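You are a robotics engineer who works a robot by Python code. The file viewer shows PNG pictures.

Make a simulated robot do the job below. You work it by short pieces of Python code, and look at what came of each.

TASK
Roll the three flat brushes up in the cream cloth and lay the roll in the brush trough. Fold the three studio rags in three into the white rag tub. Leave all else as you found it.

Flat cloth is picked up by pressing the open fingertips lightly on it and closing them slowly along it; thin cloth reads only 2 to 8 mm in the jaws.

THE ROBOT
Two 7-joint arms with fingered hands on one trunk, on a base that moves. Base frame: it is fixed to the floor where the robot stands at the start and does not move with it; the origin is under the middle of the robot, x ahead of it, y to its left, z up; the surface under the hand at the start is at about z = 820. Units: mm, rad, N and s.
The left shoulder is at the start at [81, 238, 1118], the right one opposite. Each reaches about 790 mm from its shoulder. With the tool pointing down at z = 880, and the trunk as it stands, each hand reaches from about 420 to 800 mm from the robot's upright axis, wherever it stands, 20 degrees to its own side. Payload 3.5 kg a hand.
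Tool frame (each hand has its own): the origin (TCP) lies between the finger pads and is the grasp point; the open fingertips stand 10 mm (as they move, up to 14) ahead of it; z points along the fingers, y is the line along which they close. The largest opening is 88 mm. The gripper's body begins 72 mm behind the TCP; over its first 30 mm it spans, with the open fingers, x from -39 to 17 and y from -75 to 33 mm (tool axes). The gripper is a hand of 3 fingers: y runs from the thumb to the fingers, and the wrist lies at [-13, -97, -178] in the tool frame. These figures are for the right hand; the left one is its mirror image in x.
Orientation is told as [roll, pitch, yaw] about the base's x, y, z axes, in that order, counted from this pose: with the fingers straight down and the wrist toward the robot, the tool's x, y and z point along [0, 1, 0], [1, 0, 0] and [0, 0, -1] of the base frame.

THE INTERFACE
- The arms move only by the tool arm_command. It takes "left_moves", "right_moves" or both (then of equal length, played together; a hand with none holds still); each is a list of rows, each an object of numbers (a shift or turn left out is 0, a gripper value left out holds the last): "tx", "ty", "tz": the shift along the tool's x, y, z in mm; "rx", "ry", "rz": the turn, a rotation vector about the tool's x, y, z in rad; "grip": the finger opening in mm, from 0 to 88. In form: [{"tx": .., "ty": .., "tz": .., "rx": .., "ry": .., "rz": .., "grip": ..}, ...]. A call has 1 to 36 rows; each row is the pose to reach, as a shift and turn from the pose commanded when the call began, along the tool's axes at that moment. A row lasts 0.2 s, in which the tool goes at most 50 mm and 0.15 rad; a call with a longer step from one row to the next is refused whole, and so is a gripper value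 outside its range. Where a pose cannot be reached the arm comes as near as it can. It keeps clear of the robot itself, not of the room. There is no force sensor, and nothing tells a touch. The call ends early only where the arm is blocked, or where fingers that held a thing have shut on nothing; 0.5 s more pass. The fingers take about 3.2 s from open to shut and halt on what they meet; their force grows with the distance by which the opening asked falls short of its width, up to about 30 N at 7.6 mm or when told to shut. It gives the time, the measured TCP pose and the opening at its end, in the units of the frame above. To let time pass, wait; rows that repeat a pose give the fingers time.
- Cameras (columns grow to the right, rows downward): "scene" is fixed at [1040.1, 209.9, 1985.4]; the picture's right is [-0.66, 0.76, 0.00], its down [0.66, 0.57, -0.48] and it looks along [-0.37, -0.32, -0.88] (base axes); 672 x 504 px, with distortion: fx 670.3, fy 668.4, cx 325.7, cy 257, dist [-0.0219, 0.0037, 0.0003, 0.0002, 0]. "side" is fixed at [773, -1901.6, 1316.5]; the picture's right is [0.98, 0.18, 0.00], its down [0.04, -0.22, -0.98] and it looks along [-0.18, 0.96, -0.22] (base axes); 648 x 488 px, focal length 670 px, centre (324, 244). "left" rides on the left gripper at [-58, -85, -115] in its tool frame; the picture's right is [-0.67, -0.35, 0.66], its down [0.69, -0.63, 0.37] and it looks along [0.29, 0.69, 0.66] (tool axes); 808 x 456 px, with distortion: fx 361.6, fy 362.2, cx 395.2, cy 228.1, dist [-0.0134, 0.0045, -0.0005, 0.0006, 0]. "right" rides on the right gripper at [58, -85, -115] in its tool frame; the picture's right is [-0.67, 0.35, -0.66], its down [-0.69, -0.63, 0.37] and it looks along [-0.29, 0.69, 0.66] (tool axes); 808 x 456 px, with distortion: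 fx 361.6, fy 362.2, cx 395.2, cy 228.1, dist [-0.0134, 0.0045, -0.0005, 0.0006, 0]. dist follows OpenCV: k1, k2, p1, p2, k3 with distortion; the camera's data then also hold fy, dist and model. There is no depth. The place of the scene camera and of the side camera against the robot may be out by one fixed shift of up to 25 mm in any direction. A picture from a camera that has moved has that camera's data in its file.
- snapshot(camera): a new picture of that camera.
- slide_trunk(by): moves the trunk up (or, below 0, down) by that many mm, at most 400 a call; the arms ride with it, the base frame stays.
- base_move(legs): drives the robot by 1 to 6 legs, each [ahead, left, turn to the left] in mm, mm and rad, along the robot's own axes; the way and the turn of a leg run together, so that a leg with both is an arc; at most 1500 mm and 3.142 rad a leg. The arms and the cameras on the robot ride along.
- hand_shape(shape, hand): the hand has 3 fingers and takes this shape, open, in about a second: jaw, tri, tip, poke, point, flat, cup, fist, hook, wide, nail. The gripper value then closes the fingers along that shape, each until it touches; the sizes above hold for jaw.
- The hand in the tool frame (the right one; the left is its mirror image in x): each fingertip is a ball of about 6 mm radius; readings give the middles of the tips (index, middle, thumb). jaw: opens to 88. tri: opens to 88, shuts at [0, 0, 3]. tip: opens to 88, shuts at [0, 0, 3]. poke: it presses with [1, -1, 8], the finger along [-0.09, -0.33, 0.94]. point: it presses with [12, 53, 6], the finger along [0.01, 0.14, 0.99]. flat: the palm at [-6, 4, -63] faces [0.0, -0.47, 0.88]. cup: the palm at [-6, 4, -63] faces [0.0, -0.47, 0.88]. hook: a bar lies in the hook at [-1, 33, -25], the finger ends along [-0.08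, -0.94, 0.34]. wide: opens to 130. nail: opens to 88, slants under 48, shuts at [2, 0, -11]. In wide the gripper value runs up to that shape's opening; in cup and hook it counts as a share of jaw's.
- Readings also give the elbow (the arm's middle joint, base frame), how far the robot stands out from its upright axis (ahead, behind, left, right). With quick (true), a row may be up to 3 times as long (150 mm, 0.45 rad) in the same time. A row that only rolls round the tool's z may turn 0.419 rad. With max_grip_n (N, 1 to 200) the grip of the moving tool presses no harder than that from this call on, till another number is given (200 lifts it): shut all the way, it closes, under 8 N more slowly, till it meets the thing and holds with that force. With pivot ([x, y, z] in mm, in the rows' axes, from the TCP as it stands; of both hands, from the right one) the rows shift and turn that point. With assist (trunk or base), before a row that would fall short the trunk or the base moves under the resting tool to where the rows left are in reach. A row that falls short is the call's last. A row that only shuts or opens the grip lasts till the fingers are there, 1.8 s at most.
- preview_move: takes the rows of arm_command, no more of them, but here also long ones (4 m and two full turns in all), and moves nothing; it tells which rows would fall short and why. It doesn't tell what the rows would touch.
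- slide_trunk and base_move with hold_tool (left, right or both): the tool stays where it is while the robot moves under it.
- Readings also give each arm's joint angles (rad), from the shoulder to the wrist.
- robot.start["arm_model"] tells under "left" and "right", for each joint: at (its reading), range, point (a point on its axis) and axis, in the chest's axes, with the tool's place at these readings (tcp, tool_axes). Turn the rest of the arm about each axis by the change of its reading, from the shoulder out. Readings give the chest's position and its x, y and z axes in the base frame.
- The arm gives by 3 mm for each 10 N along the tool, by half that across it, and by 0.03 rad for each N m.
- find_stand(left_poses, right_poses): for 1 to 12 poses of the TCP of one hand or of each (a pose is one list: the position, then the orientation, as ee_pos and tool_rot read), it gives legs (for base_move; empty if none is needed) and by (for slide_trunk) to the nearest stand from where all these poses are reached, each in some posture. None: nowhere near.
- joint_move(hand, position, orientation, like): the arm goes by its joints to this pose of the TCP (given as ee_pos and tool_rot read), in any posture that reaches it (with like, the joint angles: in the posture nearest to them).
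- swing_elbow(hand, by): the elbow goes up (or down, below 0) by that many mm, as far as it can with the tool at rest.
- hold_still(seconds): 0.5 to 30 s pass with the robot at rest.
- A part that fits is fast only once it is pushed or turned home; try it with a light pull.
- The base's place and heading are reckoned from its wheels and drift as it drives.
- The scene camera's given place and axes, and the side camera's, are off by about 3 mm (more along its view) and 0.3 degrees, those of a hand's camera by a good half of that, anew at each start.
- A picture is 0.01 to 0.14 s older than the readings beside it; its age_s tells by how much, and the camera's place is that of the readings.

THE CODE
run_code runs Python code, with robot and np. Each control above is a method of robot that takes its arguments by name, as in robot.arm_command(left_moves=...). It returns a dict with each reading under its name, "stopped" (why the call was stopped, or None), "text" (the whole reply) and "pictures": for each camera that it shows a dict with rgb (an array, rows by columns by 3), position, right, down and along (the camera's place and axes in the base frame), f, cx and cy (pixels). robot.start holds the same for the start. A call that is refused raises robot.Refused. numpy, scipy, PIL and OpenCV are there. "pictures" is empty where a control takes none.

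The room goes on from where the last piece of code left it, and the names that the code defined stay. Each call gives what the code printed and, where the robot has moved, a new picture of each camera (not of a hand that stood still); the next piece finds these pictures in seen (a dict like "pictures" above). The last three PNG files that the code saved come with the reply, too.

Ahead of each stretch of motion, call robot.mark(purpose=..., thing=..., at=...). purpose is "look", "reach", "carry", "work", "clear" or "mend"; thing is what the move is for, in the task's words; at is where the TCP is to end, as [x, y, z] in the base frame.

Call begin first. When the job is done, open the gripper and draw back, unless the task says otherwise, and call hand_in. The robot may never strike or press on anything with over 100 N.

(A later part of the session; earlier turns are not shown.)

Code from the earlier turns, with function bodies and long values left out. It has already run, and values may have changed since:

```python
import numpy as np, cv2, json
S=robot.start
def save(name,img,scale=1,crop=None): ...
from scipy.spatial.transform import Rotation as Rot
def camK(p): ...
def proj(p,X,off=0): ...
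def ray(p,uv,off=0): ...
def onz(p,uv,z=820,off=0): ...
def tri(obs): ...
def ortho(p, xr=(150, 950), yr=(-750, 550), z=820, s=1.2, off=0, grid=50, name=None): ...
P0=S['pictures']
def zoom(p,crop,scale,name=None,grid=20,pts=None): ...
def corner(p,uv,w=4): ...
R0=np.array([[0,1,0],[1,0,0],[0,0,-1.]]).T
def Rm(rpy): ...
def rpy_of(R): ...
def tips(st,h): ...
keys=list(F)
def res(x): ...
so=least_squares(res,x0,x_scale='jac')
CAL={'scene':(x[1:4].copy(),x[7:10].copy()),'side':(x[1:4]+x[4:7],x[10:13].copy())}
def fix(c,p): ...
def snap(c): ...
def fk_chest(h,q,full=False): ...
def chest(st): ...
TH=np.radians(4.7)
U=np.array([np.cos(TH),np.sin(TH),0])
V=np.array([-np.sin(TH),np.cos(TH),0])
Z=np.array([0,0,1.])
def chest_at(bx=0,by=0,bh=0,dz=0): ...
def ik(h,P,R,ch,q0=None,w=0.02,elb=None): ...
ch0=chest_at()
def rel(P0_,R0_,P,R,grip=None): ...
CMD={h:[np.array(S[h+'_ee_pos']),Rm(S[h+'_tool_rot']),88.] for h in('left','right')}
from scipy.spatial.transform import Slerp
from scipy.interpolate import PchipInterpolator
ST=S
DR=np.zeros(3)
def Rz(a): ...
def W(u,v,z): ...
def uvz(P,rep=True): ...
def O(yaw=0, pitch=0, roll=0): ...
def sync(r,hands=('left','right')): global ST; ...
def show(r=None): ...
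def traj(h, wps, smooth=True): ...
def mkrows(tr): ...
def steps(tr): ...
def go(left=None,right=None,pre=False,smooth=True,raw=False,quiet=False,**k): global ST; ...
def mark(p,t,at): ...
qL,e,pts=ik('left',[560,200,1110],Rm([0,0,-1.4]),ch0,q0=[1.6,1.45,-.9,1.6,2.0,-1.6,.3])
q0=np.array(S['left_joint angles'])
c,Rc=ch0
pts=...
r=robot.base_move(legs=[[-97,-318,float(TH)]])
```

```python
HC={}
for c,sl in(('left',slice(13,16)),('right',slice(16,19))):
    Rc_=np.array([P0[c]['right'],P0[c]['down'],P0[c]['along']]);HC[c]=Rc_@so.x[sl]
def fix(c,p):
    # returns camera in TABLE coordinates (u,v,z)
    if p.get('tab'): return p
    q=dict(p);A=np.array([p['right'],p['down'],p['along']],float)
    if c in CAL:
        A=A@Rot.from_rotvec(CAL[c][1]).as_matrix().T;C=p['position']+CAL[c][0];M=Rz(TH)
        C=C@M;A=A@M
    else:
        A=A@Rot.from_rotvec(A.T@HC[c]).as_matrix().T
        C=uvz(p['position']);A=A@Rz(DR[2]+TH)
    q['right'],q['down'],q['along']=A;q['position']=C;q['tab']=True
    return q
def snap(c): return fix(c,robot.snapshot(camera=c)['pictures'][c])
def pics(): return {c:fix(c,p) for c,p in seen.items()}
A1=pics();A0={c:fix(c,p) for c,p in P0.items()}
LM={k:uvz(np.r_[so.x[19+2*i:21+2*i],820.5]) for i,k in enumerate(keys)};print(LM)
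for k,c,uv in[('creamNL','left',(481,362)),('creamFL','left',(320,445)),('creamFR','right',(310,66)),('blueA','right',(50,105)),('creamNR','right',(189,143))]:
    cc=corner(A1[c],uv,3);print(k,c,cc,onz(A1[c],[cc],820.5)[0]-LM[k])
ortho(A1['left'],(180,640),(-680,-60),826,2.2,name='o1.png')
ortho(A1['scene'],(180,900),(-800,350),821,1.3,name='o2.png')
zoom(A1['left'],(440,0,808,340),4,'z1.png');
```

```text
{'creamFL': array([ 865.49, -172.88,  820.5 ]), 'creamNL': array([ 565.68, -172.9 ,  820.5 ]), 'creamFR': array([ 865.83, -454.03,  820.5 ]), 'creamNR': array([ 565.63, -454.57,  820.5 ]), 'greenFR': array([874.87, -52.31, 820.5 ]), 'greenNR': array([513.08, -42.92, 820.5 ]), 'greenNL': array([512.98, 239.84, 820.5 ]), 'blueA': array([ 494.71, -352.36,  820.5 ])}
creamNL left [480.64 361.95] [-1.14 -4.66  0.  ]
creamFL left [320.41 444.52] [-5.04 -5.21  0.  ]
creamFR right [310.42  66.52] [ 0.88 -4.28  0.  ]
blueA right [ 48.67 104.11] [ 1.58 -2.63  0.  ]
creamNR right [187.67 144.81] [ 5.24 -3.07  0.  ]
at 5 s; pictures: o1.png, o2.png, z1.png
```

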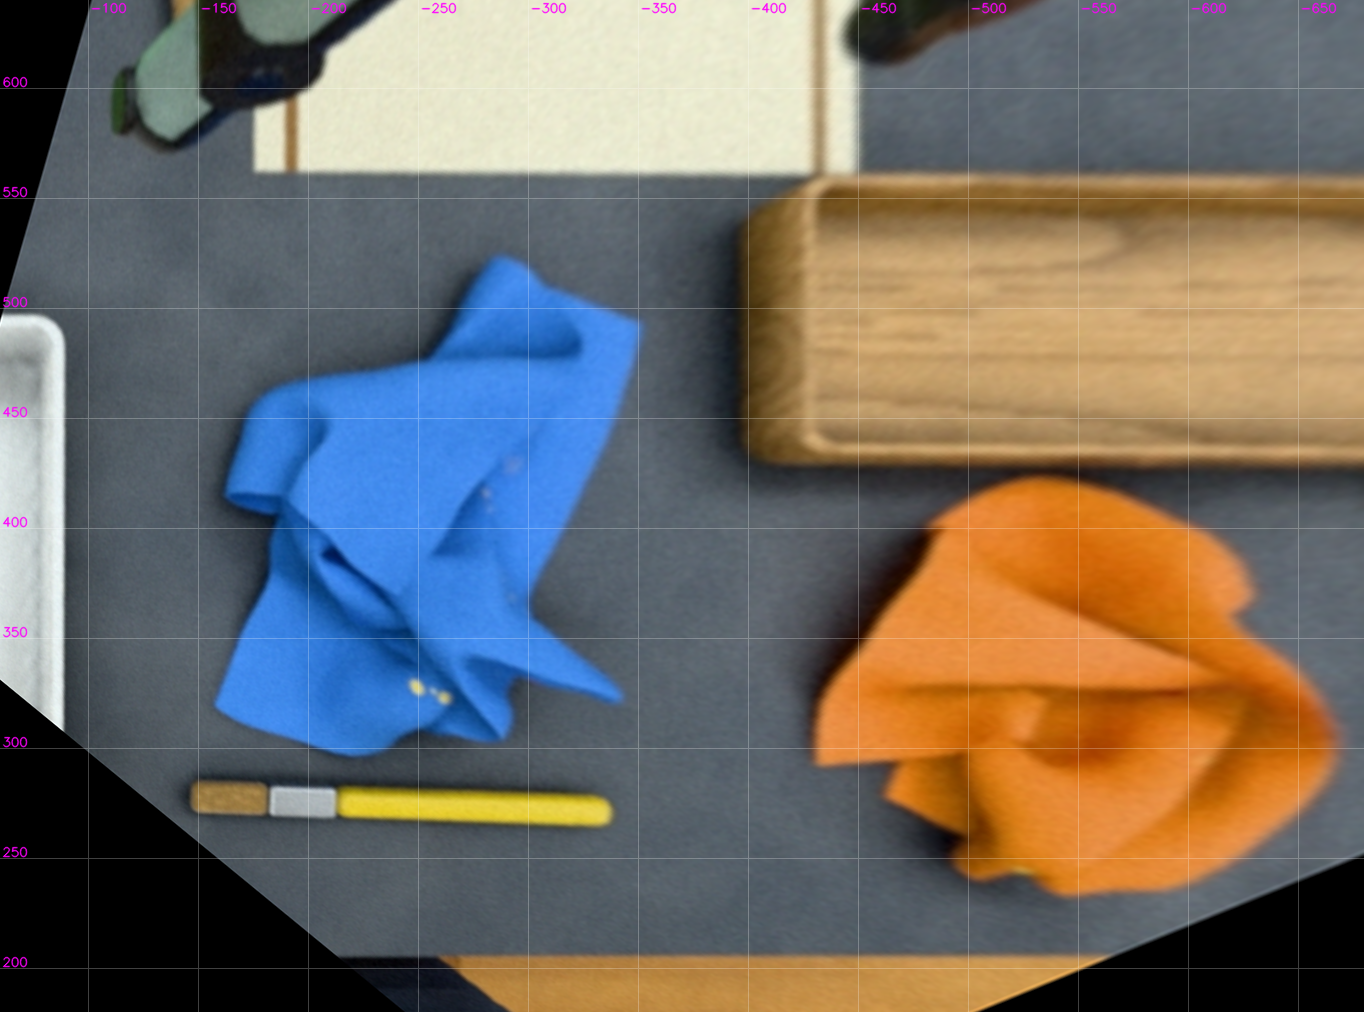

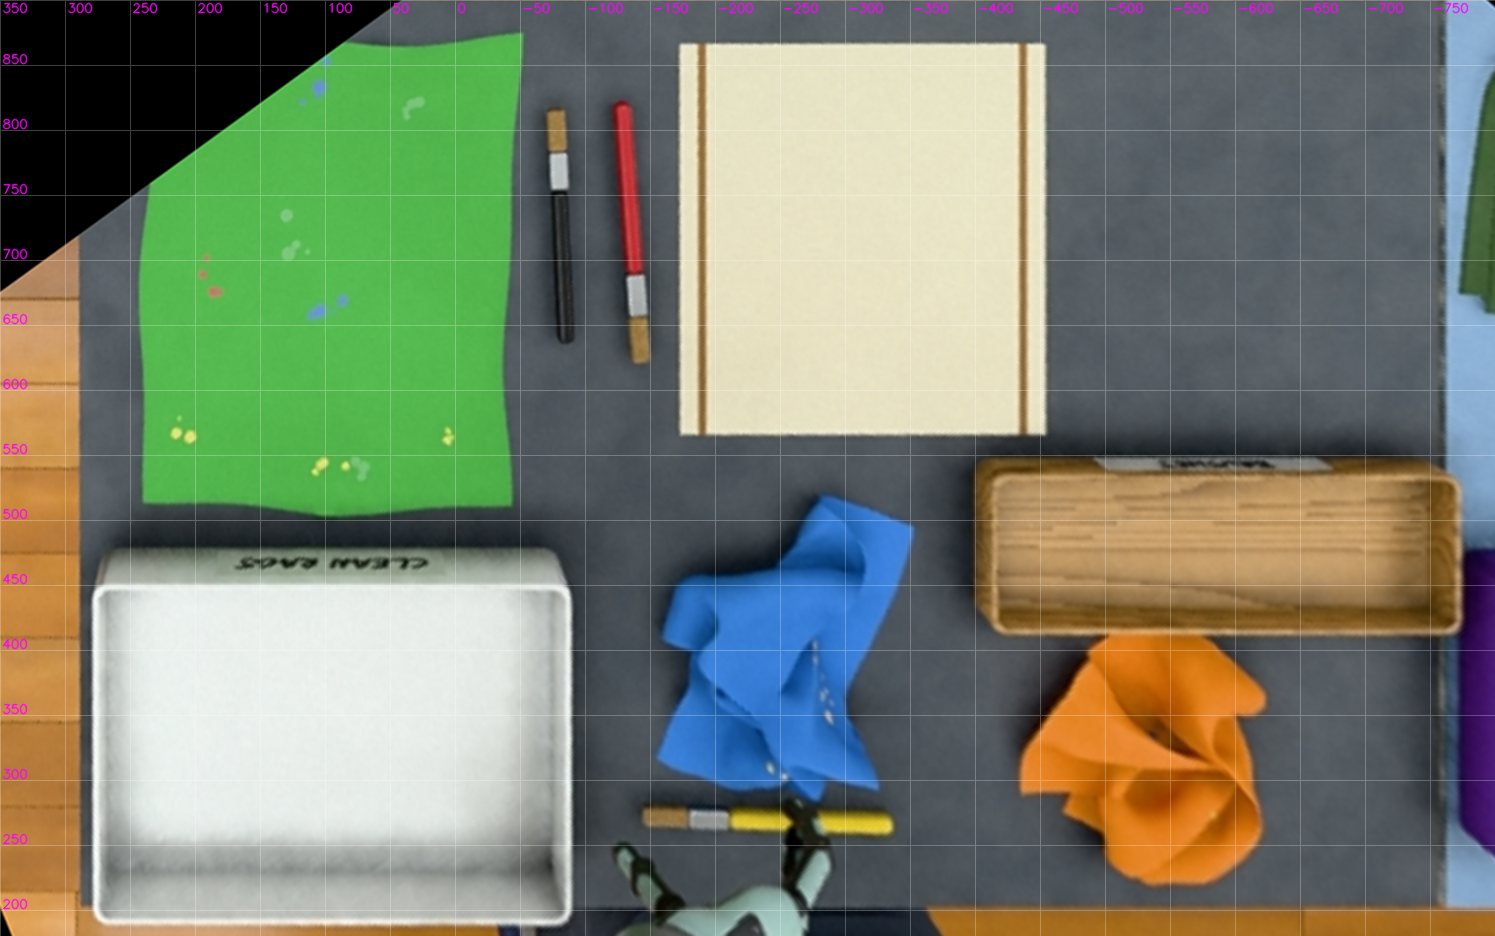

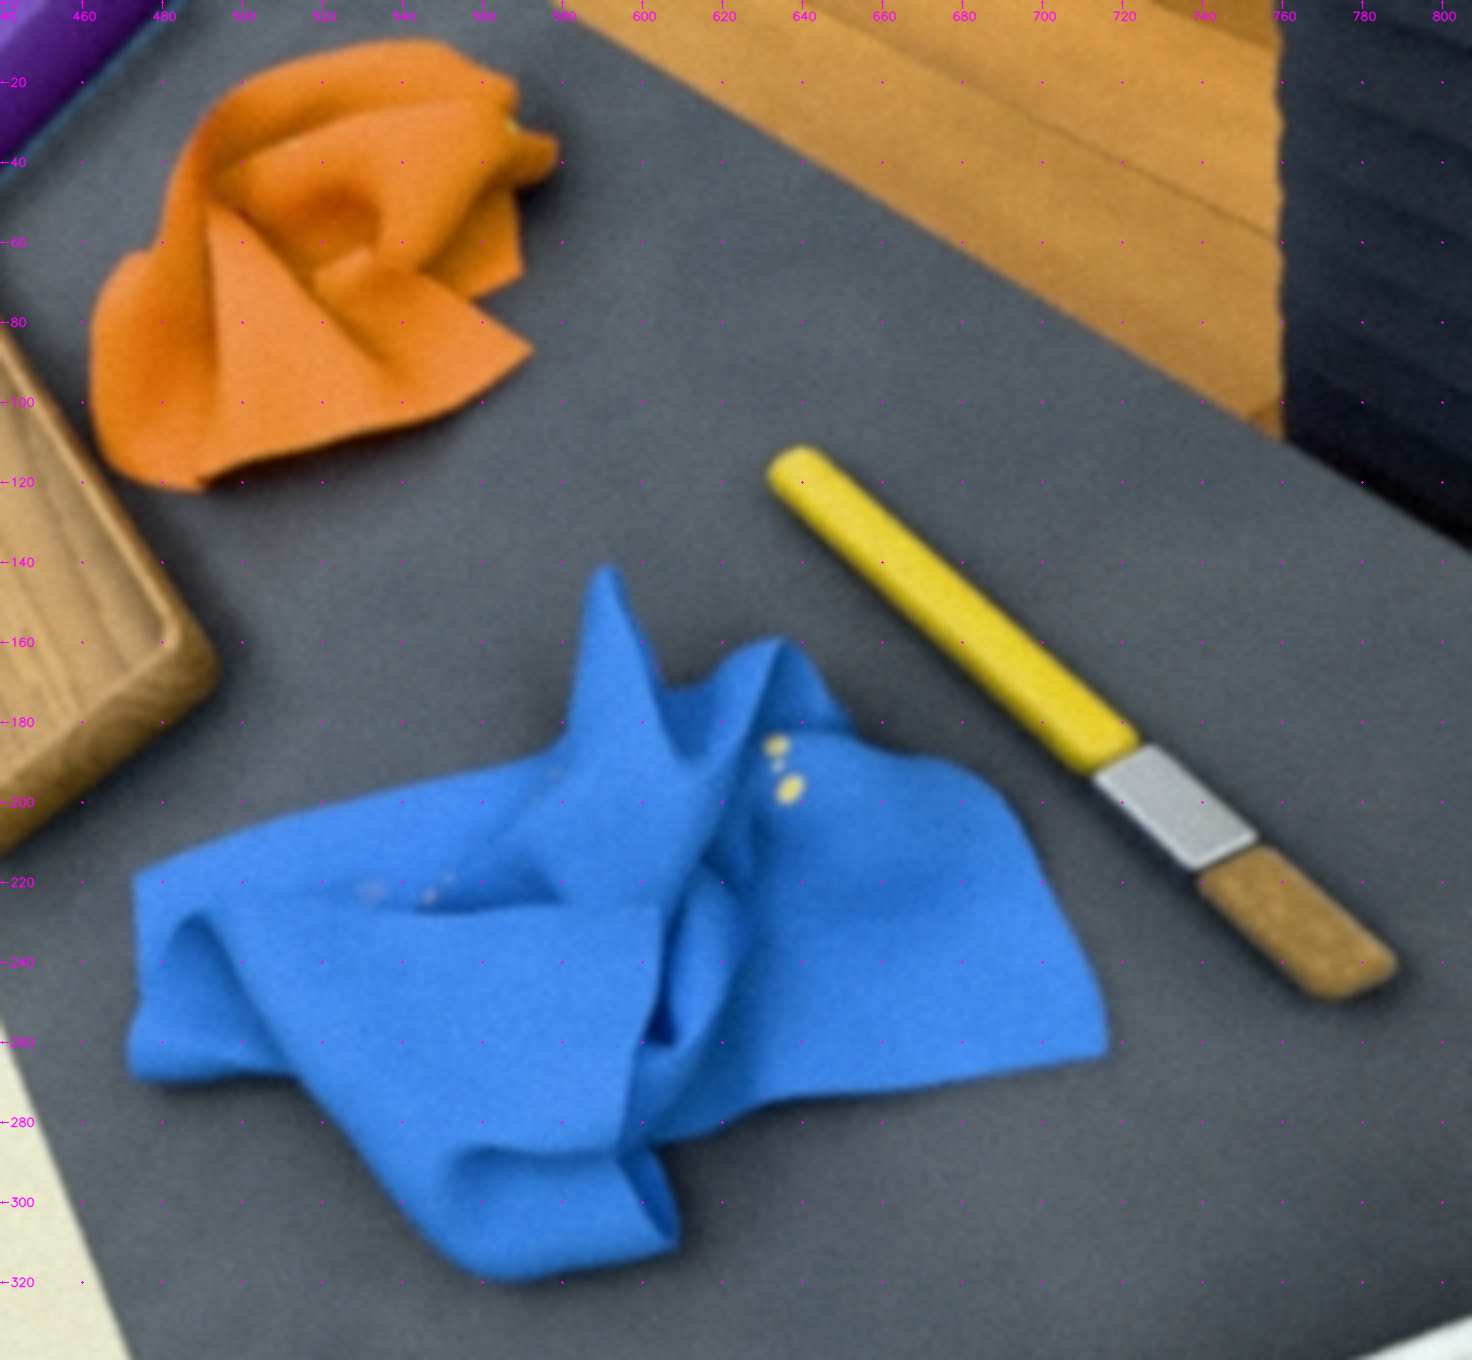

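```python
DR[:]=[0.3,-4,0]
wp=[(W(335,-400,1000),O(-1),60,8),(W(285,-255,910),O(-2),40,6),(W(272,-239,868),O(-2),32,4)]
t=go(right=wp,pre=True)
if 'every row' in t:
    mark('reach','yellow flat brush',W(272,-239,830))
    r=go(right=wp);print(r['right_fingertips'])
```

```text
{'right': (18, 35.1, 0.003)}
every row is in reach
t 10.1 stopped None
left uvz [ 451.37 -112.86 1109.6 ] rpy [ -0.17   0.   -80.39] w 87.6 err [ 0.3  3.1 -0.9] elb [ 215.  105. 1166.] q [1.569, 1.086, -0.782, 1.33, 2.59, -1.878, -0.103]
right uvz [ 271.42 -237.84  869.1 ] rpy [ 0.   -0.11 -2.18] w 32.9 err [-0.67  1.11  1.1 ] elb [ 275. -505. 1124.] q [1.754, 0.305, -1.555, 2.004, 1.587, -2.051, 2.836]
[[5.1, 21.7, 2.8], [-9.7, 22.0, 3.8], [0.0, -23.3, 1.9]]
at 10 s; pictures: scene, right, left, side
```

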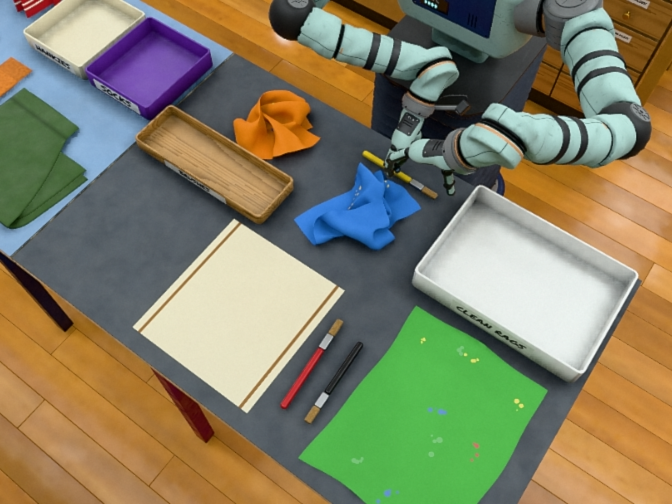

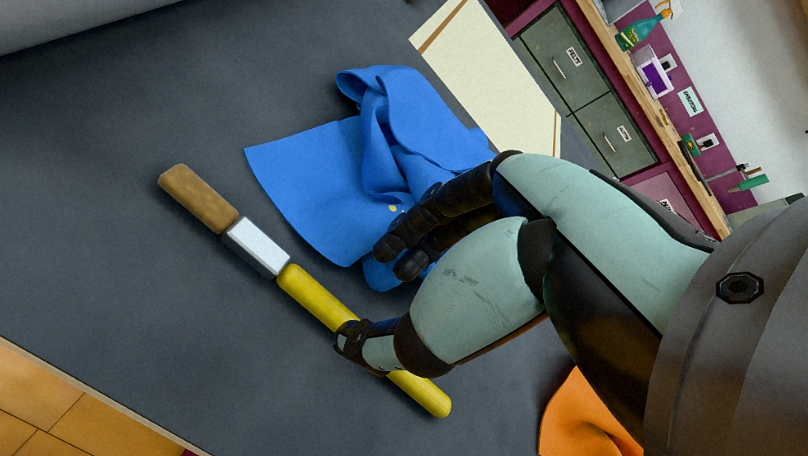

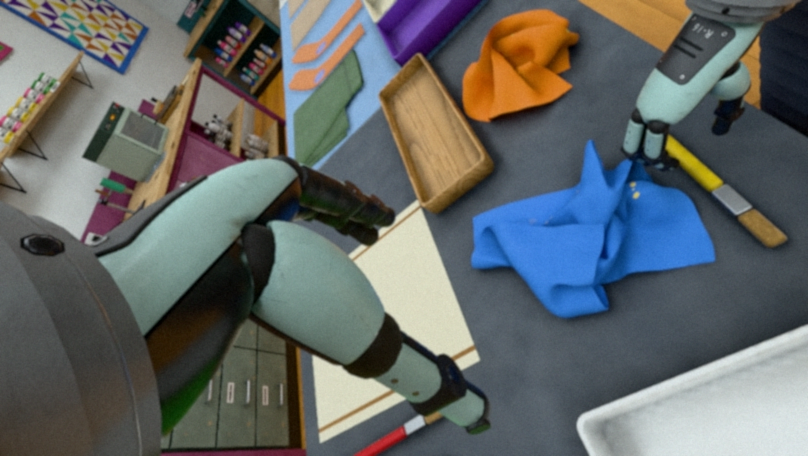

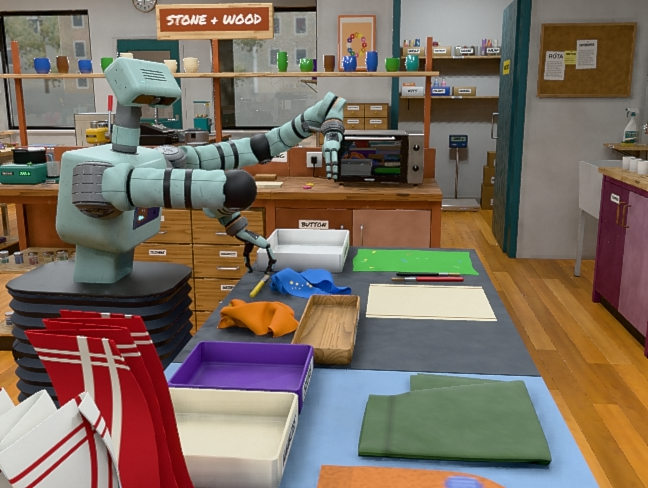

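```python
A2=pics()
ortho(A2['right'],(200,420),(-380,-100),826,4,grid=20,name='o1.png')
cl=corner(A2['left'],(714,262),3);cr=corner(A2['right'],(244,148),3);print(cl,cr)
print('blue corner',tri([(A2['left'],cl),(A2['right'],cr)]),onz(A2['scene'],[(420.5,208)],821))
cl=corner(A2['left'],(479,360),3);cr=corner(A2['right'],(408,39),3);print(cl,cr)
print('cream NL',tri([(A2['left'],cl),(A2['right'],cr)]))
```

```text
[714.58 259.8 ] [242.92 148.21]
blue corner (array([ 317.98, -154.37,  823.41]), [0.402103165698261, 0.40210316569821086]) [[ 316.33 -155.52  821.  ]]
[479.53 359.87] [407.74  38.64]
cream NL (array([ 563.77, -173.17,  822.76]), [0.1251245623204998, 0.1251245623204781])
at 10 s; pictures: o1.png
```

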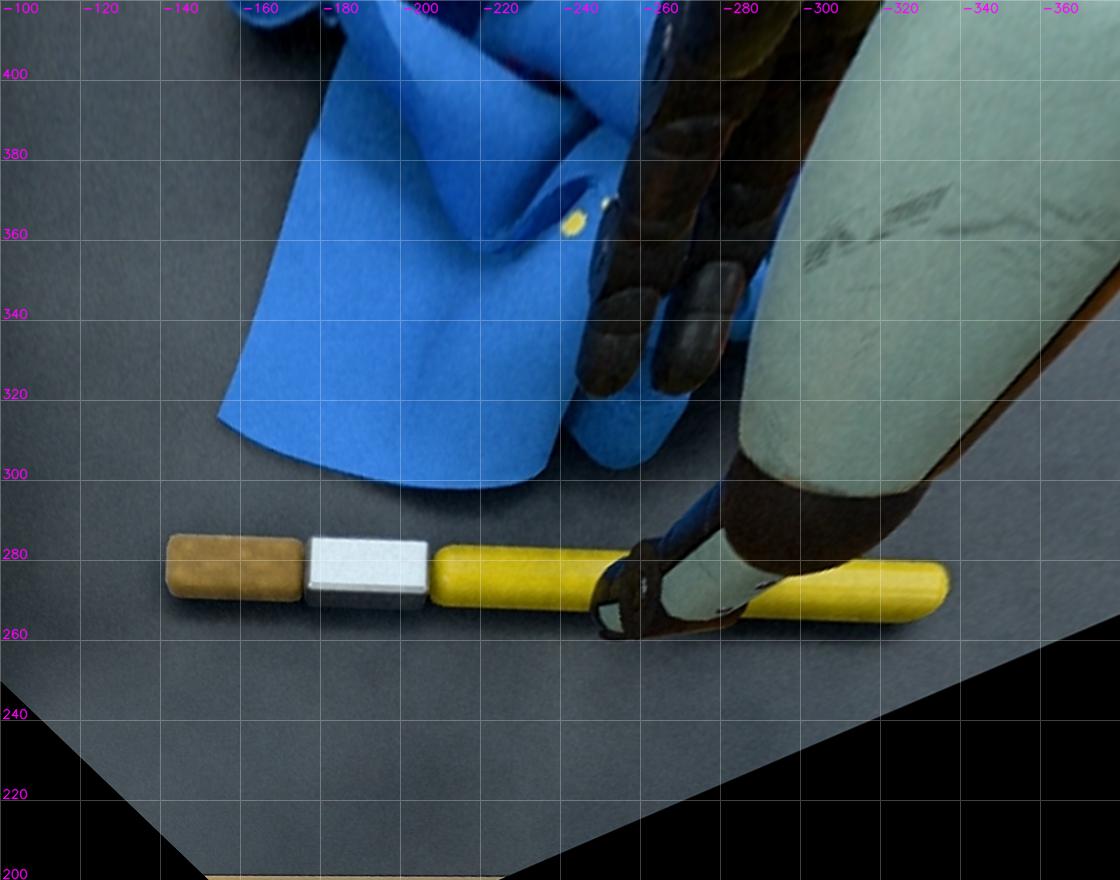

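```python
mark('reach','yellow flat brush',W(274.5,-238,830))
r=go(right=[(W(274.5,-238,842),O(-2),26,2),(W(274.5,-238,830),None,26,2),(None,None,0,1)],max_grip_n=10);print(r['right_fingertips'])
if 8<r['right_gripper_width']<18:
    mark('carry','yellow flat brush',W(420,-330,960))
    r=go(right=[(W(274.5,-238,850),None,None,2),(W(290,-245,905),None,None,3),(W(420,-330,1020),O(0),None,6)])
```

```text
t 12.7 stopped None
left uvz [ 451.37 -112.86 1109.6 ] rpy [ -0.17   0.   -80.39] w 87.6 err [ 0.3  3.1 -0.9] elb [ 215.  105. 1166.] q [1.569, 1.086, -0.782, 1.33, 2.59, -1.878, -0.101]
right uvz [ 274.62 -236.8   831.1 ] rpy [ 0.   -0.11 -2.18] w 9.9 err [0.02 1.21 1.1 ] elb [ 272. -503. 1095.] q [1.672, 0.272, -1.611, 1.948, 1.468, -2.009, 2.808]
[[4.6, 9.0, 3.3], [-9.0, 9.1, 2.9], [-0.4, -12.0, 1.6]]
t 15.5 stopped None
left uvz [ 451.36 -112.96 1109.6 ] rpy [ -0.17   0.   -80.39] w 87.6 err [ 0.3  3.  -0.9] elb [ 215.  105. 1166.] q [1.567, 1.086, -0.782, 1.332, 2.59, -1.878, -0.103]
right uvz [ 419.75 -329.   1021.6 ] rpy [-0.23  0.29 -0.12] w 9.4 err [-0.33  0.98  1.6 ] elb [ 265. -623. 1176.] q [1.766, 0.724, -1.189, 1.822, 1.71, -1.93, 2.077]
at 16 s; pictures: scene, right, side
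```

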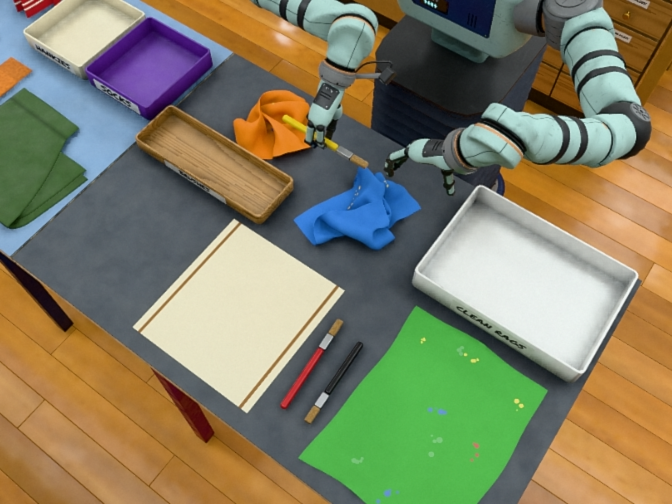

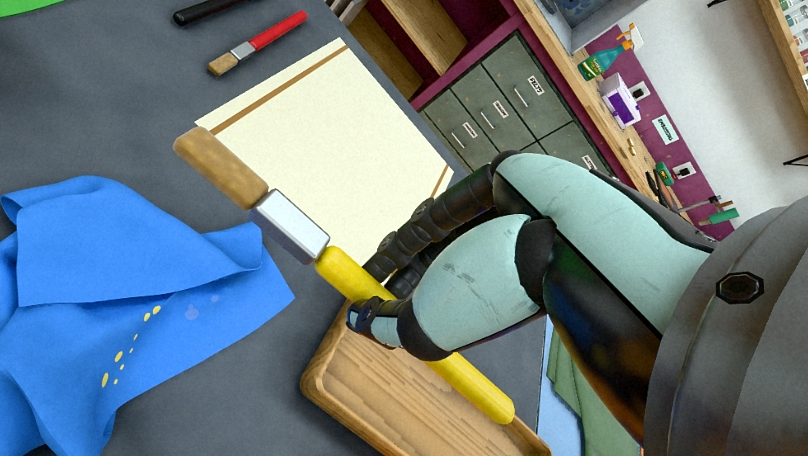

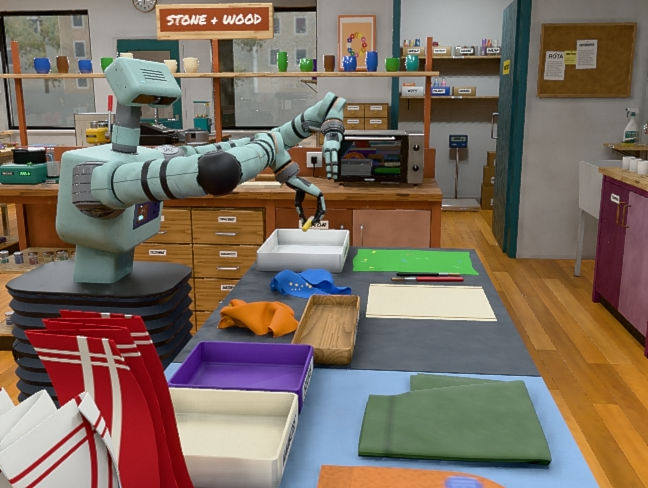

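```python
mark('carry','yellow flat brush',W(420,-330,910))
r=robot.slide_trunk(by=-110);sync(r);show();print(r['text'])
```

```text
t 17.4 stopped None
left uvz [ 449.07 -112.78 1001.8 ] rpy [  0.23   0.   -80.39] w 87.6 err [0. 0. 0.] elb [ 242.  132. 1036.] q [1.689, 1.253, -0.675, 1.569, 2.644, -1.89, 0.058]
right uvz [ 417.75 -328.94  914.1 ] rpy [-0.4   0.   -0.12] w 9.4 err [0. 0. 0.] elb [ 294. -626. 1121.] q [2.231, 0.867, -1.44, 2.007, 1.848, -1.789, 2.217]
t: 17.4
left_ee_pos: [457.1, -79.6, 1001.8]
left_tool_rot: [0.004, 0.0, -1.321]
left_gripper_width: 87.6
left_shape: jaw
left_fingertips: [[-5.1, 47.9, 2.1], [9.2, 50.2, 3.6], [-0.5, -50.6, 1.4]]
left_joint angles: [1.689, 1.253, -0.675, 1.569, 2.644, -1.89, 0.058]
left_elbow: [231.0, 147.0, 1036.0]
right_ee_pos: [443.6, -297.6, 914.1]
right_tool_rot: [-0.007, 0.0, 0.08]
right_gripper_width: 9.4
right_shape: jaw
right_fingertips: [[4.4, 7.7, 2.6], [-9.0, 9.1, 2.9], [-0.4, -12.0, 1.6]]
right_joint angles: [2.231, 0.867, -1.44, 2.007, 1.848, -1.789, 2.217]
right_elbow: [345.0, -604.0, 1121.0]
trunk travel left (down, up): [-87.0, 367.0]
robot x, y, heading: [-85.8, -326.1, 0.077]
stands out: [600.0, 240.0, 520.0, 370.0]
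chest position: [-5.0, -317.2, 993.9]
chest axes: [[0.9343, 0.0732, -0.3488], [-0.0784, 0.9969, -0.0009], [0.3477, 0.0281, 0.9372]]
at 17 s; pictures: scene, right, left, side
```

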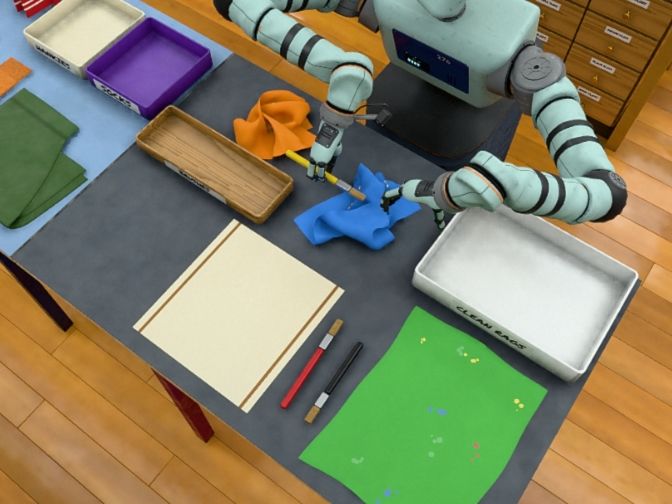

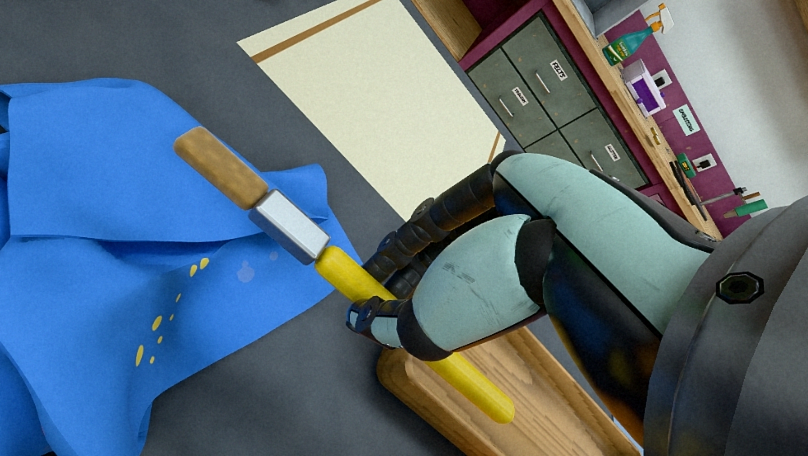

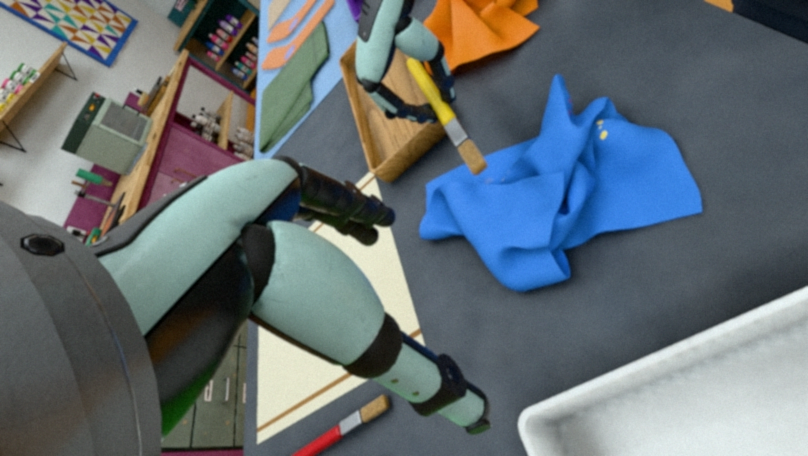

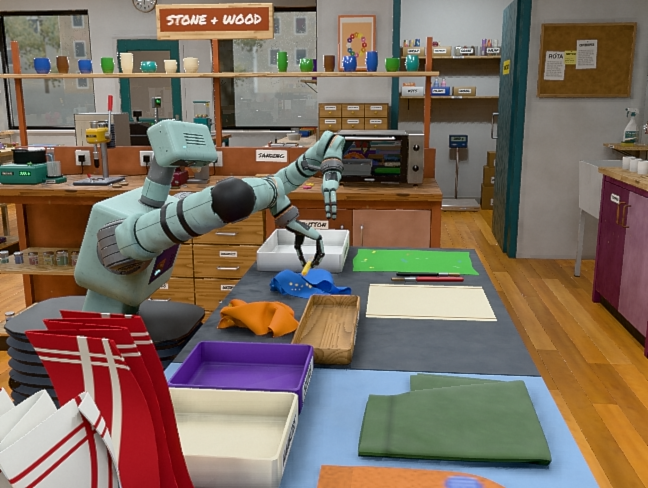

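```python
A3=pics()
zoom(A3['scene'],(340,0,560,200),6,'z1.png');zoom(A3['side'],(60,220,280,400),6,'z2.png')
for px,sd_ in(((205,309),A3['side']),((193,268),A2['side'])):
    C,v=ray(sd_,[px]);v=v[0]
    for vv in(-420,-320,-220): print(px,C+v*(vv-C[1])/v[1])
print(uvz([-85.8,-326.1,0]))
```

```text
(205, 309) [ 172.76 -420.    816.11]
(205, 309) [ 143.77 -320.    782.42]
(205, 309) [ 114.79 -220.    748.72]
(193, 268) [ 147.51 -420.    918.79]
(193, 268) [ 116.87 -320.    891.84]
(193, 268) [  86.23 -220.    864.88]
[-112.2  -313.96    0.  ]
at 17 s; pictures: z1.png, z2.png
```

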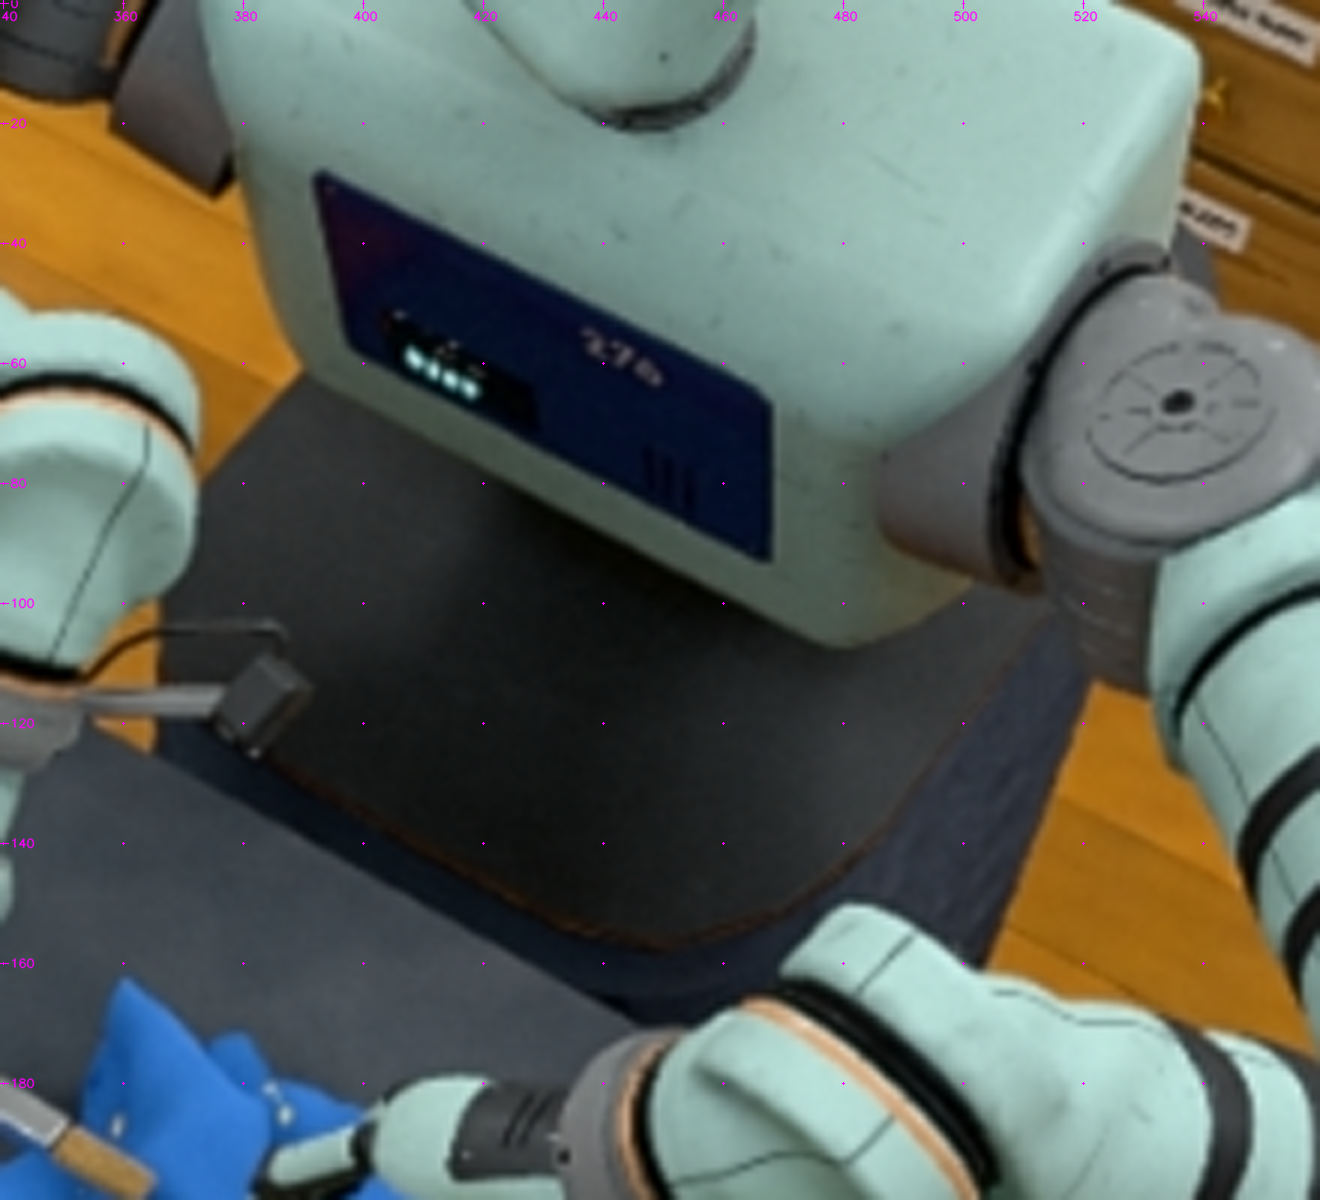

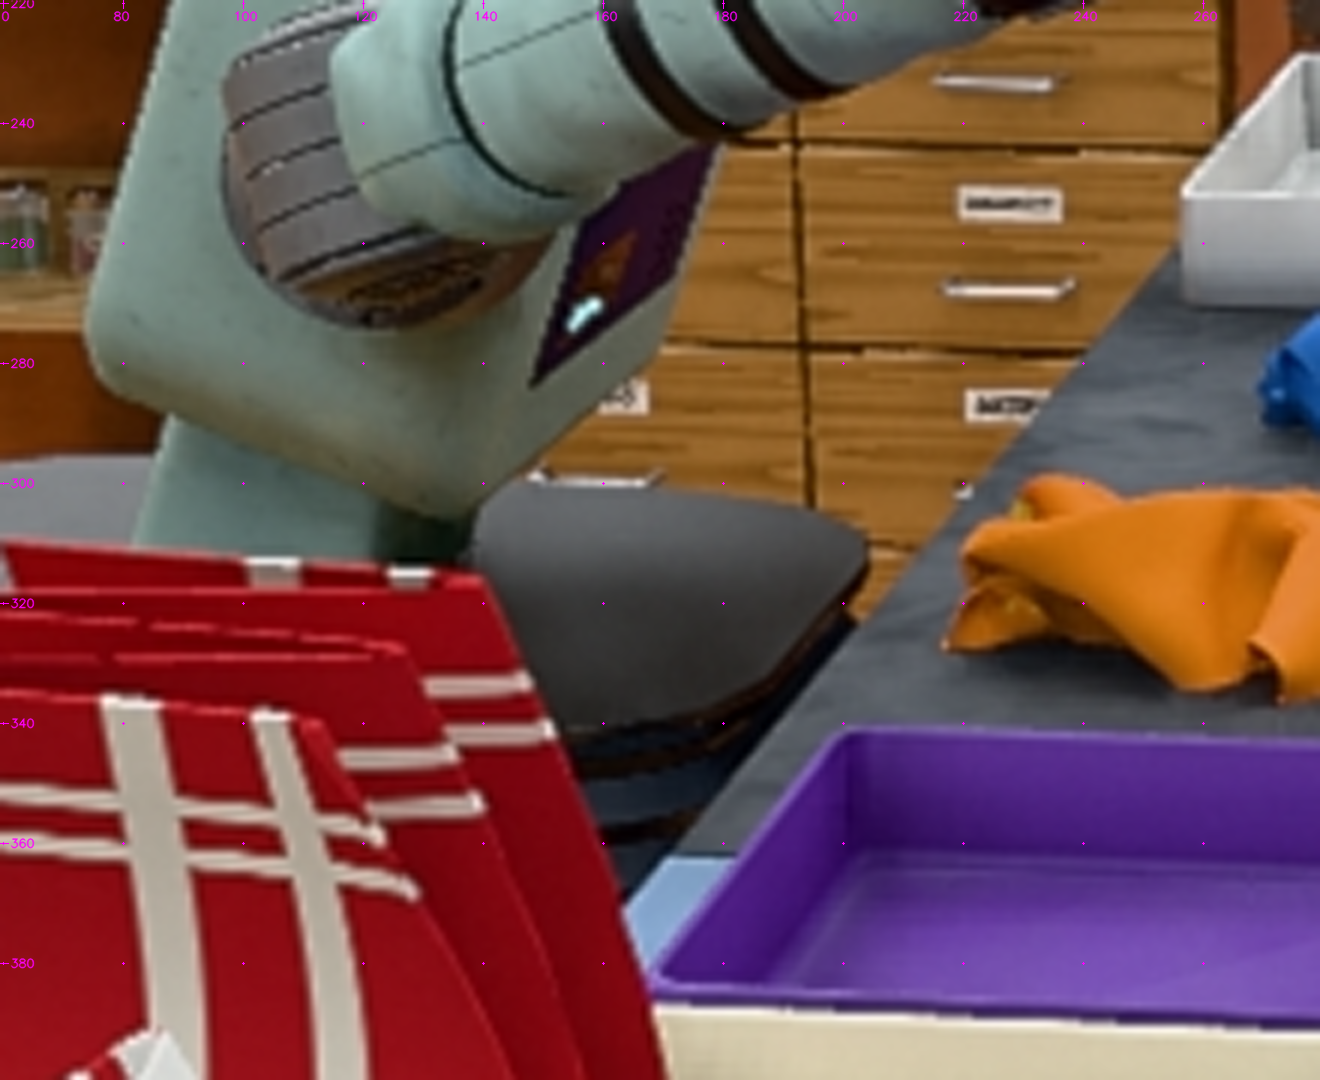

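```python
print('feet',onz(A3['scene'],[(207,442),(214,434),(66,331),(73,323)],0))
print('edge',onz(A3['scene'],[(12,256),(152,367),(328,502)],820))
zoom(A3['scene'],(0,230,260,460),5,'z1.png')
im=A1['left']['rgb'];zoom((np.clip((im/255.)**.5,0,1)*255).astype(np.uint8),(600,0,808,160),6,'z2.png')
im=A0['scene']['rgb'];zoom((np.clip((im/255.)**.5,0,1)*255).astype(np.uint8),(420,80,672,320),5,'z3.png');
```

```text
feet [[  875.86  -427.23    -0.  ]
 [  845.58  -425.99     0.  ]
 [  875.99 -1027.12     0.  ]
 [  843.03 -1029.4      0.  ]]
edge [[ 897.99 -758.81  820.  ]
 [ 902.67 -368.17  820.  ]
 [ 902.99   32.96  820.  ]]
at 17 s; pictures: z1.png, z2.png, z3.png
```

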